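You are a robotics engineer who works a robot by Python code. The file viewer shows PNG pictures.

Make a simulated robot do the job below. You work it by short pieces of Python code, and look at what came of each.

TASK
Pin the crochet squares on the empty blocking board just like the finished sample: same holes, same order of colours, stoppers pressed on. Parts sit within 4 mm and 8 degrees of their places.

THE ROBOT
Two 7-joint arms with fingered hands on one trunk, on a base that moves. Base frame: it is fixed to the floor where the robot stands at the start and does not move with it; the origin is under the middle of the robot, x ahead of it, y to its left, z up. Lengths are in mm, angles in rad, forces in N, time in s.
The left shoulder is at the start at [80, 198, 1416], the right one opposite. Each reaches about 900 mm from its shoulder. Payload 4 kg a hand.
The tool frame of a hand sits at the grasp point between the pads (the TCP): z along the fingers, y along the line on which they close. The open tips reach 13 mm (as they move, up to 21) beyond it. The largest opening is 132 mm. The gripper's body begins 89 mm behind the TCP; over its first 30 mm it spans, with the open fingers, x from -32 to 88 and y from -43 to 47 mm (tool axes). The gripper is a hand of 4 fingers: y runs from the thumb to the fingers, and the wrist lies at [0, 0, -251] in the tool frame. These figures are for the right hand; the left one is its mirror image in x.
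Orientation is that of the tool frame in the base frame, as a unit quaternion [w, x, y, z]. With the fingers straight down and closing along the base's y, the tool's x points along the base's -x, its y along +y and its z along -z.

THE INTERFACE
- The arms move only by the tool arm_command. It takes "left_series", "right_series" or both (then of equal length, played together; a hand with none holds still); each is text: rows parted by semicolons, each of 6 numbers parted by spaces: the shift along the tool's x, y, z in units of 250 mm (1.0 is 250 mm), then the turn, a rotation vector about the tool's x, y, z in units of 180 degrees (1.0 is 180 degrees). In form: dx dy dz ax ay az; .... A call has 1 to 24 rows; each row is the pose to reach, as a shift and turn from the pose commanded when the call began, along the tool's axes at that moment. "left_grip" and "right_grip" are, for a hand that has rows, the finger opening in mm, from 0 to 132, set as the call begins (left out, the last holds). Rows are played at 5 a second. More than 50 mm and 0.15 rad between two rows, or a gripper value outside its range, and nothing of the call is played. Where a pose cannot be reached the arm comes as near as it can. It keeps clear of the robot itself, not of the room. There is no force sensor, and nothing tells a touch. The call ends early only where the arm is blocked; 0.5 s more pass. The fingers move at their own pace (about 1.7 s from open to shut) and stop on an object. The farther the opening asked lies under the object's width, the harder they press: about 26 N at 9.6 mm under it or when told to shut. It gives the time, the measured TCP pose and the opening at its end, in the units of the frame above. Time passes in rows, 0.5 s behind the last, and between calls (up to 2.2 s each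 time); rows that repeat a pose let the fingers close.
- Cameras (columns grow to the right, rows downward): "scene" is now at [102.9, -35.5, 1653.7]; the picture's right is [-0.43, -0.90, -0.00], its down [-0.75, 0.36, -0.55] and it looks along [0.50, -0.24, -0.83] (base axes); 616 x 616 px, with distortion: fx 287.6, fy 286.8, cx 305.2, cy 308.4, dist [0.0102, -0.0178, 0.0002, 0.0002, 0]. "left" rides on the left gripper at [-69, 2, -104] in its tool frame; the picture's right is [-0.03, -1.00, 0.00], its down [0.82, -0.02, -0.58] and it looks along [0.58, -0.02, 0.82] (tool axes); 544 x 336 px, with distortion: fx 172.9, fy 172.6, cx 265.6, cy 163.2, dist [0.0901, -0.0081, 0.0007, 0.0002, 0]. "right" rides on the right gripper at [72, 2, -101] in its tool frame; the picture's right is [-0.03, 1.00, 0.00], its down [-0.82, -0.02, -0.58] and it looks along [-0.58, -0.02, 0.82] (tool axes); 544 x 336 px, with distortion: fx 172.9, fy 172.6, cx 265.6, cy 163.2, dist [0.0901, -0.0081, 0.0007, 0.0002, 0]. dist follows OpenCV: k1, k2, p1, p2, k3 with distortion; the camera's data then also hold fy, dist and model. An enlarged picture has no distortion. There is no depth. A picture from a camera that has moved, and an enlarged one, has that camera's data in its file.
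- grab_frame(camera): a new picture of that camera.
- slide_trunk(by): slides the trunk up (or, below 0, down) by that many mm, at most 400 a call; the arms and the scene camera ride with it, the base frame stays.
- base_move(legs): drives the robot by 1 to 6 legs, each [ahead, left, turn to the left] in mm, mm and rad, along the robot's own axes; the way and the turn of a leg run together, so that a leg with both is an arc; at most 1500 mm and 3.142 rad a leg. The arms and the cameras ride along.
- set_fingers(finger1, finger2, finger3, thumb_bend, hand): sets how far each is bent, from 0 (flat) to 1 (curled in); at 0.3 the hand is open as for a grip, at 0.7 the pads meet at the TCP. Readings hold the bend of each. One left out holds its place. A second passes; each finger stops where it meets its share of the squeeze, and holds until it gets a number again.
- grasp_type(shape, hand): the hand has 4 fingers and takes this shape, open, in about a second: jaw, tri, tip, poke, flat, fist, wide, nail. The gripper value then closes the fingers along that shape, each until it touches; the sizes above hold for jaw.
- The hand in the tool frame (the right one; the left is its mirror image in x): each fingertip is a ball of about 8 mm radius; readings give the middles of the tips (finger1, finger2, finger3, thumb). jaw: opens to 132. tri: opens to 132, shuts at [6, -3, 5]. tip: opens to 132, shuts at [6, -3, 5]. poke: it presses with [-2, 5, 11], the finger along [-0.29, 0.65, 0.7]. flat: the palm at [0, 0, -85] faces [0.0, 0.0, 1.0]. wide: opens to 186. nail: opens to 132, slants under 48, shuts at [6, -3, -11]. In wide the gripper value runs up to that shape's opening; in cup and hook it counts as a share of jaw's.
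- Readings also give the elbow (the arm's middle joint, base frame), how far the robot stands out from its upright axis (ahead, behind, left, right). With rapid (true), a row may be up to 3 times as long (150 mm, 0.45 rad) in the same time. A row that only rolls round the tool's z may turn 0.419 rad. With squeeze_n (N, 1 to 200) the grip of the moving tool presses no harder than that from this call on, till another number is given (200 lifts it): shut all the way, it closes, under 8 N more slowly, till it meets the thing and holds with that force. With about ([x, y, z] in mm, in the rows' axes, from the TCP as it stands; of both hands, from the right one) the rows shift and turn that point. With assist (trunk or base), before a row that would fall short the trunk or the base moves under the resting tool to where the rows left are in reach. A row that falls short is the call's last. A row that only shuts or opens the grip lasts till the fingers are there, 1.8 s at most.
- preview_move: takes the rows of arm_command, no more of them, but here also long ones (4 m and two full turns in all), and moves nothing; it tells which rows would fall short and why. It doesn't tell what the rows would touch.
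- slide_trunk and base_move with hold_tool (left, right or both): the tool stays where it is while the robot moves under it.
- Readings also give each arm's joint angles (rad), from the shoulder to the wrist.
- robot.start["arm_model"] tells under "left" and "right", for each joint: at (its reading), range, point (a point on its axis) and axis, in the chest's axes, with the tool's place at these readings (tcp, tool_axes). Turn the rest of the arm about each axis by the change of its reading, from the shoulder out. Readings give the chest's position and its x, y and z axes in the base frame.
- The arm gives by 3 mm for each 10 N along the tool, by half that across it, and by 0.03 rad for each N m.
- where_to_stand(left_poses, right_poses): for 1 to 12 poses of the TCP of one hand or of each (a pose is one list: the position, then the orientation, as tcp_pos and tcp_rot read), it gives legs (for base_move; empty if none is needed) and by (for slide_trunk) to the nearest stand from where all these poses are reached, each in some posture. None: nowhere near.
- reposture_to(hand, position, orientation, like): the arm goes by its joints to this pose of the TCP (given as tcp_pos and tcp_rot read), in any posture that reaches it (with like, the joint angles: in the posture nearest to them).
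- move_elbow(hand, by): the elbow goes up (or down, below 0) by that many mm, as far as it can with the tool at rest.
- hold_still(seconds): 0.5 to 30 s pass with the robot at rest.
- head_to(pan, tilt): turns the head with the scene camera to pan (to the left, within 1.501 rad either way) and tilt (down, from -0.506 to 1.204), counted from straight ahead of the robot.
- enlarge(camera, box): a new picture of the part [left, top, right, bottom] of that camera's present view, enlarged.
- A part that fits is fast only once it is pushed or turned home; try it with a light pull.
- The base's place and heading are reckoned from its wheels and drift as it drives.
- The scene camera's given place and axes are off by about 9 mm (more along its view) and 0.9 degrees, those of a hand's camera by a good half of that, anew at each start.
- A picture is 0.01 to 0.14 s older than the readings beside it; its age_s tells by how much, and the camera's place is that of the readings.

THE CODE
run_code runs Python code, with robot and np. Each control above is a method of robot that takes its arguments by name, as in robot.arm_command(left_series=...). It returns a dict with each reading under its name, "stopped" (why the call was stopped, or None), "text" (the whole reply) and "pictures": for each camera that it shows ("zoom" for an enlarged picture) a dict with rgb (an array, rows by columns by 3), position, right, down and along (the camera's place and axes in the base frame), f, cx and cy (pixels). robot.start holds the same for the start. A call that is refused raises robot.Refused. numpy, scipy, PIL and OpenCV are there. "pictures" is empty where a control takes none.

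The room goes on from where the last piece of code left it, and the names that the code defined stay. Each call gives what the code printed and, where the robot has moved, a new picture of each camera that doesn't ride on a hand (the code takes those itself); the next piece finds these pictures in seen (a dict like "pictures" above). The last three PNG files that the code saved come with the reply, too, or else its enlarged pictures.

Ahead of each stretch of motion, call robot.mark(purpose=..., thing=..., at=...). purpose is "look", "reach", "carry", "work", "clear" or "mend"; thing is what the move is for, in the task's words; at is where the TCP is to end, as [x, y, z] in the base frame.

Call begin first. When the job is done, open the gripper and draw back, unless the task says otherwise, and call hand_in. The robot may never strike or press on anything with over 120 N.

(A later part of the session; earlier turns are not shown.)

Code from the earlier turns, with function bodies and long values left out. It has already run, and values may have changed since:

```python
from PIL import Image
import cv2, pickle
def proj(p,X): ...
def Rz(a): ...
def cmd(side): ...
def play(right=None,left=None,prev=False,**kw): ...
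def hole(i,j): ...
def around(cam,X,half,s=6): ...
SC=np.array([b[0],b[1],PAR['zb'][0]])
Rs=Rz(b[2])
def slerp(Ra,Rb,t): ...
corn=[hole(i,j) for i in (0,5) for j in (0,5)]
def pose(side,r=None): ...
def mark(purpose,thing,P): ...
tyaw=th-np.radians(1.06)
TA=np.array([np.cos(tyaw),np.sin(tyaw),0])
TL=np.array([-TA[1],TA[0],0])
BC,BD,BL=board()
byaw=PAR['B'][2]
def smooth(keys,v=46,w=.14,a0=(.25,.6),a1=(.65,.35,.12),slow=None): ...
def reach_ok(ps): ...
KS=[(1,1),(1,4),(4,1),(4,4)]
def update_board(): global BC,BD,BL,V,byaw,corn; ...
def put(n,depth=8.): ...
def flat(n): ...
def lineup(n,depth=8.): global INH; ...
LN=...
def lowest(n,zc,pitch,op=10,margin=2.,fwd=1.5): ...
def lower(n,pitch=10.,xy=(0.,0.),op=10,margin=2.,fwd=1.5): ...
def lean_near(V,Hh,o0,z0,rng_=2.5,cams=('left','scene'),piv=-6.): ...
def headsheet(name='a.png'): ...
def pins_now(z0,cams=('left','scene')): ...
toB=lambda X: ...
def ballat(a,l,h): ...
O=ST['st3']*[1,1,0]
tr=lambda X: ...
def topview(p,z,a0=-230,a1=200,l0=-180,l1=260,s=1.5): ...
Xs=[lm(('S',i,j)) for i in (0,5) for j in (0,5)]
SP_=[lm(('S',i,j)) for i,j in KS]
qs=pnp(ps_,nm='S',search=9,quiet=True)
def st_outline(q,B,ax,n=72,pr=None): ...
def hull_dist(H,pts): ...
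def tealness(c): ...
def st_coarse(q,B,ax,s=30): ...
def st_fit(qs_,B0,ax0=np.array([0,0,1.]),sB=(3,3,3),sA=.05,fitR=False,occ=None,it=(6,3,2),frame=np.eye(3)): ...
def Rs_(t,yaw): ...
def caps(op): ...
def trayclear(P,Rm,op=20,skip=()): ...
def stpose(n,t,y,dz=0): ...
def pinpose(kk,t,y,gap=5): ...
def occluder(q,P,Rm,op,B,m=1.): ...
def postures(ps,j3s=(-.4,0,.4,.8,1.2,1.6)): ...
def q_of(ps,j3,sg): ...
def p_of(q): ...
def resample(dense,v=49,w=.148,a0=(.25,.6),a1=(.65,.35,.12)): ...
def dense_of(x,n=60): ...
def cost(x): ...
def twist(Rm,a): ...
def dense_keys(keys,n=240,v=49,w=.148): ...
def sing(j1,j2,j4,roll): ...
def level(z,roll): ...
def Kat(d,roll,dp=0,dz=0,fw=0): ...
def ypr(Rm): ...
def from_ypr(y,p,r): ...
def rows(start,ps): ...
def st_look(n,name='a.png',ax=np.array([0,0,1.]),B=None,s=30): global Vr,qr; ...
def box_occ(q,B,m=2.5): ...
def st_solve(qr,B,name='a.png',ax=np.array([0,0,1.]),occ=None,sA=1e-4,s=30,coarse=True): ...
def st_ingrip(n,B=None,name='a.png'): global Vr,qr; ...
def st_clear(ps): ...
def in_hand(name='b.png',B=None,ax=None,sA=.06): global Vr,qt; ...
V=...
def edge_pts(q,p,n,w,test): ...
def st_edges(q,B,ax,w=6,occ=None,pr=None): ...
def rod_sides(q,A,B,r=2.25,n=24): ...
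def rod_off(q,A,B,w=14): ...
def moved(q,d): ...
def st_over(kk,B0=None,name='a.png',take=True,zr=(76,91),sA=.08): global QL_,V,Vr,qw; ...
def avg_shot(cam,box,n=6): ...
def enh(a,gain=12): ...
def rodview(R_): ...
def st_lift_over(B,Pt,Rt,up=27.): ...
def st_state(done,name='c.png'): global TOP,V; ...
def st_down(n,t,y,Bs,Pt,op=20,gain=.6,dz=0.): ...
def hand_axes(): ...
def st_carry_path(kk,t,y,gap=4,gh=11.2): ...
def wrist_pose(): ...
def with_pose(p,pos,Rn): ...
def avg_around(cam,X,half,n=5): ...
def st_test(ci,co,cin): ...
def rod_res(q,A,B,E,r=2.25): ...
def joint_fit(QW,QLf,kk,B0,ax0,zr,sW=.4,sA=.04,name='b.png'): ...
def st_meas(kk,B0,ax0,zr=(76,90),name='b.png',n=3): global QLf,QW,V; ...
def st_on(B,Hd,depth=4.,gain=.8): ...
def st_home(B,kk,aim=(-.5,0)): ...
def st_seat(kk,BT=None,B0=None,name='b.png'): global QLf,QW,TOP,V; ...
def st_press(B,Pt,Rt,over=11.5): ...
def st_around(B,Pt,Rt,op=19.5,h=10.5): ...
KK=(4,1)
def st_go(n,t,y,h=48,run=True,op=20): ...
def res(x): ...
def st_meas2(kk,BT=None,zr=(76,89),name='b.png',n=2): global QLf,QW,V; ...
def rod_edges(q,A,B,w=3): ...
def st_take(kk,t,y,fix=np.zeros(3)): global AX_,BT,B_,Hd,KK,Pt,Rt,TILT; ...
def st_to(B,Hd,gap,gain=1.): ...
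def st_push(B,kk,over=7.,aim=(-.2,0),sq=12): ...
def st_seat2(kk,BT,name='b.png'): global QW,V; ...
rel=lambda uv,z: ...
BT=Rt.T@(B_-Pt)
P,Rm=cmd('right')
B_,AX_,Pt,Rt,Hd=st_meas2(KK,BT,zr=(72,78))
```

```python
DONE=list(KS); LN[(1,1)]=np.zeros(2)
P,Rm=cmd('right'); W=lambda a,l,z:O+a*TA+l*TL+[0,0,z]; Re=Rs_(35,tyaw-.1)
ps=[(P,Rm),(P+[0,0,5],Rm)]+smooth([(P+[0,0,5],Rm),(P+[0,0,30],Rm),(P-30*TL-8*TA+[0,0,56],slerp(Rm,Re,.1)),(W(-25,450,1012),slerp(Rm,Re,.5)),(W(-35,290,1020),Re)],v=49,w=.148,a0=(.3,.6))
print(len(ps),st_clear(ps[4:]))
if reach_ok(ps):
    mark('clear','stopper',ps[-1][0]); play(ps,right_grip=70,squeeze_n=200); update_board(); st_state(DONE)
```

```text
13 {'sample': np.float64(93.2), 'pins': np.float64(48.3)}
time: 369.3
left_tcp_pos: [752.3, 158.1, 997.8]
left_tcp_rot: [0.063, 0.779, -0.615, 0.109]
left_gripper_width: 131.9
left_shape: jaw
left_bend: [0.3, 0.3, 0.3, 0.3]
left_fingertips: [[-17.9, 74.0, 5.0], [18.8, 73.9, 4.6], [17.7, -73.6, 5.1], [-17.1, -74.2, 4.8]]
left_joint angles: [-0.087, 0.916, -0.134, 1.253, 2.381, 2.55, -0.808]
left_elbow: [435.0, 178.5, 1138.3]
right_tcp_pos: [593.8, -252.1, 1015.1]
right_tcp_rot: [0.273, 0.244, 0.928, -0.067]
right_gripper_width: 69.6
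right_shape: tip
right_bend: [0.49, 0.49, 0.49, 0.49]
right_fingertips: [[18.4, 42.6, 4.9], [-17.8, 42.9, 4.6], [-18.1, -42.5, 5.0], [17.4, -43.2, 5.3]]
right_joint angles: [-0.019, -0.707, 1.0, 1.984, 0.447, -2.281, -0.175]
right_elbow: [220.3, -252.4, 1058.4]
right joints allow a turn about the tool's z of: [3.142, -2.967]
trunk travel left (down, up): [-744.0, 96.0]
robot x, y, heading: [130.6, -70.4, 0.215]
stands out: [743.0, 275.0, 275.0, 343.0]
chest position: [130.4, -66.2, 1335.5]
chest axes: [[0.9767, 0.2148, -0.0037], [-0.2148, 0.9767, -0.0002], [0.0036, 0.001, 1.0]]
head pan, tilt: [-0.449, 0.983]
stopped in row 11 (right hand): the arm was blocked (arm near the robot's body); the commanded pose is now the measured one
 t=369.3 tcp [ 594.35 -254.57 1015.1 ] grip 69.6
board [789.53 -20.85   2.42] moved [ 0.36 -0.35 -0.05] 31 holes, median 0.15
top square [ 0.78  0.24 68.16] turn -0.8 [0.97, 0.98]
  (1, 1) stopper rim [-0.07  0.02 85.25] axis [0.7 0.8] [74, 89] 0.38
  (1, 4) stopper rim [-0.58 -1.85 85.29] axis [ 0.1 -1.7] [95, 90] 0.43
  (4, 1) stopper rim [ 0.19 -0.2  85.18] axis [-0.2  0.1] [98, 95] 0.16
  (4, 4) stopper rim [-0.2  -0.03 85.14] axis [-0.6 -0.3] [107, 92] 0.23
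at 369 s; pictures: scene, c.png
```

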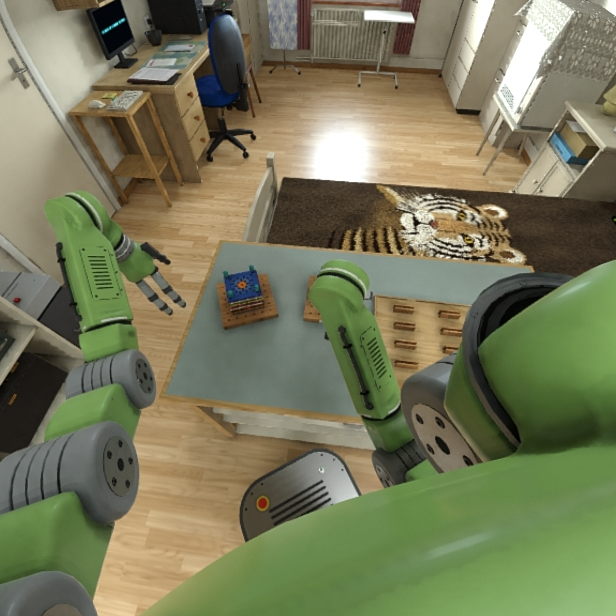

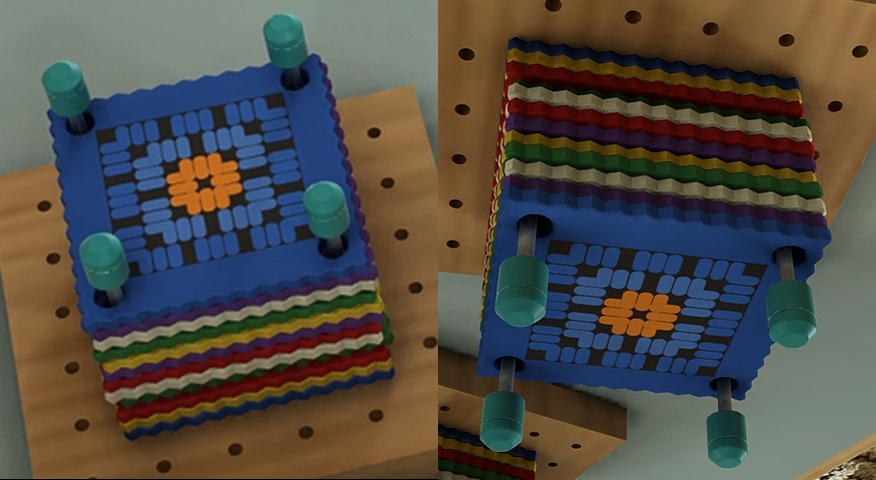

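```python
Lq=V['left']; Sq=V['scene']
pl_=around('left',corn+Xs+[x+[0,0,110] for x in SP_],8); ql=with_pose(pl_,Lq['position'],Lq['_R'])
def facepic(q,C,Rb,side,s=5):
    u_,z_=np.meshgrid(np.arange(-58,58,1/s),np.arange(76,-3,-1/s))
    X=C+(np.stack([-u_,np.full_like(u_,48.),z_],-1) if side=='left' else np.stack([np.full_like(u_,-48.),-u_,z_],-1))@Rb.T
    uv=proj(q,X.reshape(-1,3)).reshape(*u_.shape,2).astype(np.float32); return np.clip(cv2.remap(q['rgb'],uv[...,0],uv[...,1],cv2.INTER_CUBIC)*1.6,0,255).astype(np.uint8)
a=facepic(Lq,BC,Rz(byaw),'left',3); b=facepic(ql,SC,Rs,'left',3); c=facepic(Sq,BC,Rz(byaw),'near',3); d=facepic(qs,SC,Rs,'near',3)
Image.fromarray(np.concatenate([np.concatenate([a,b],1),np.concatenate([c,d],1)],0)).resize((1044,711),Image.BICUBIC).save('a.png')
print('left hand to board',np.round(toB(pose('left')[0])),'right hand to board',np.round(toB(pose('right')[0])))
```

```text
left hand to board [-29. 178. 175.] right hand to board [-205. -225.  192.]
at 369 s; pictures: a.png
```

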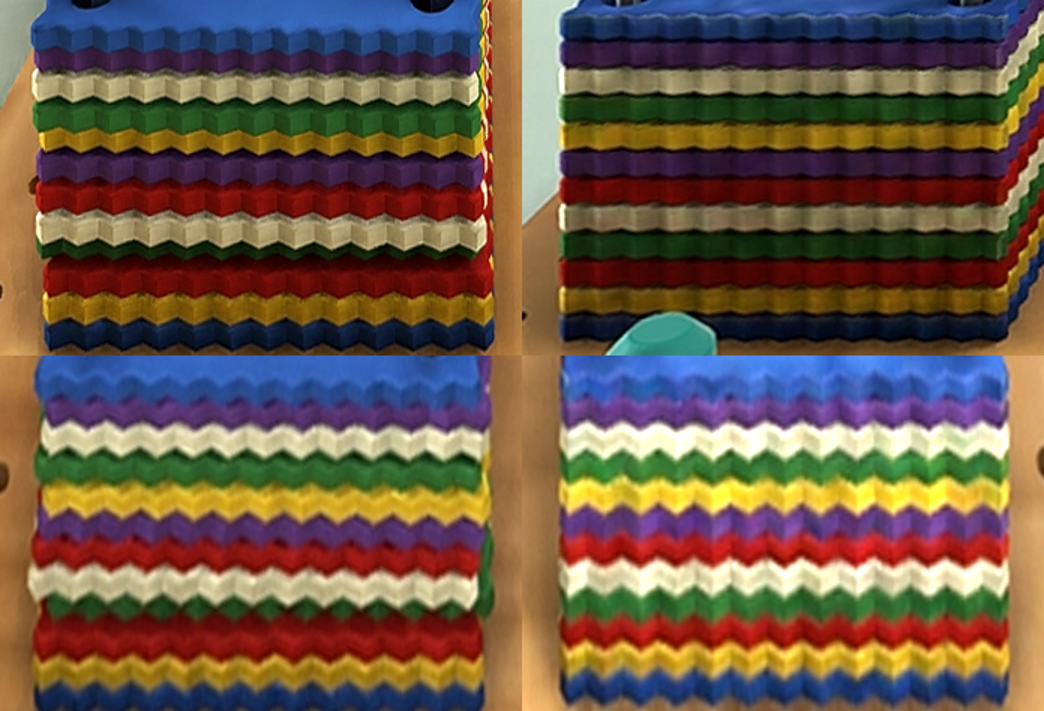

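Request:
hand_in()

```text
Handed in.
```

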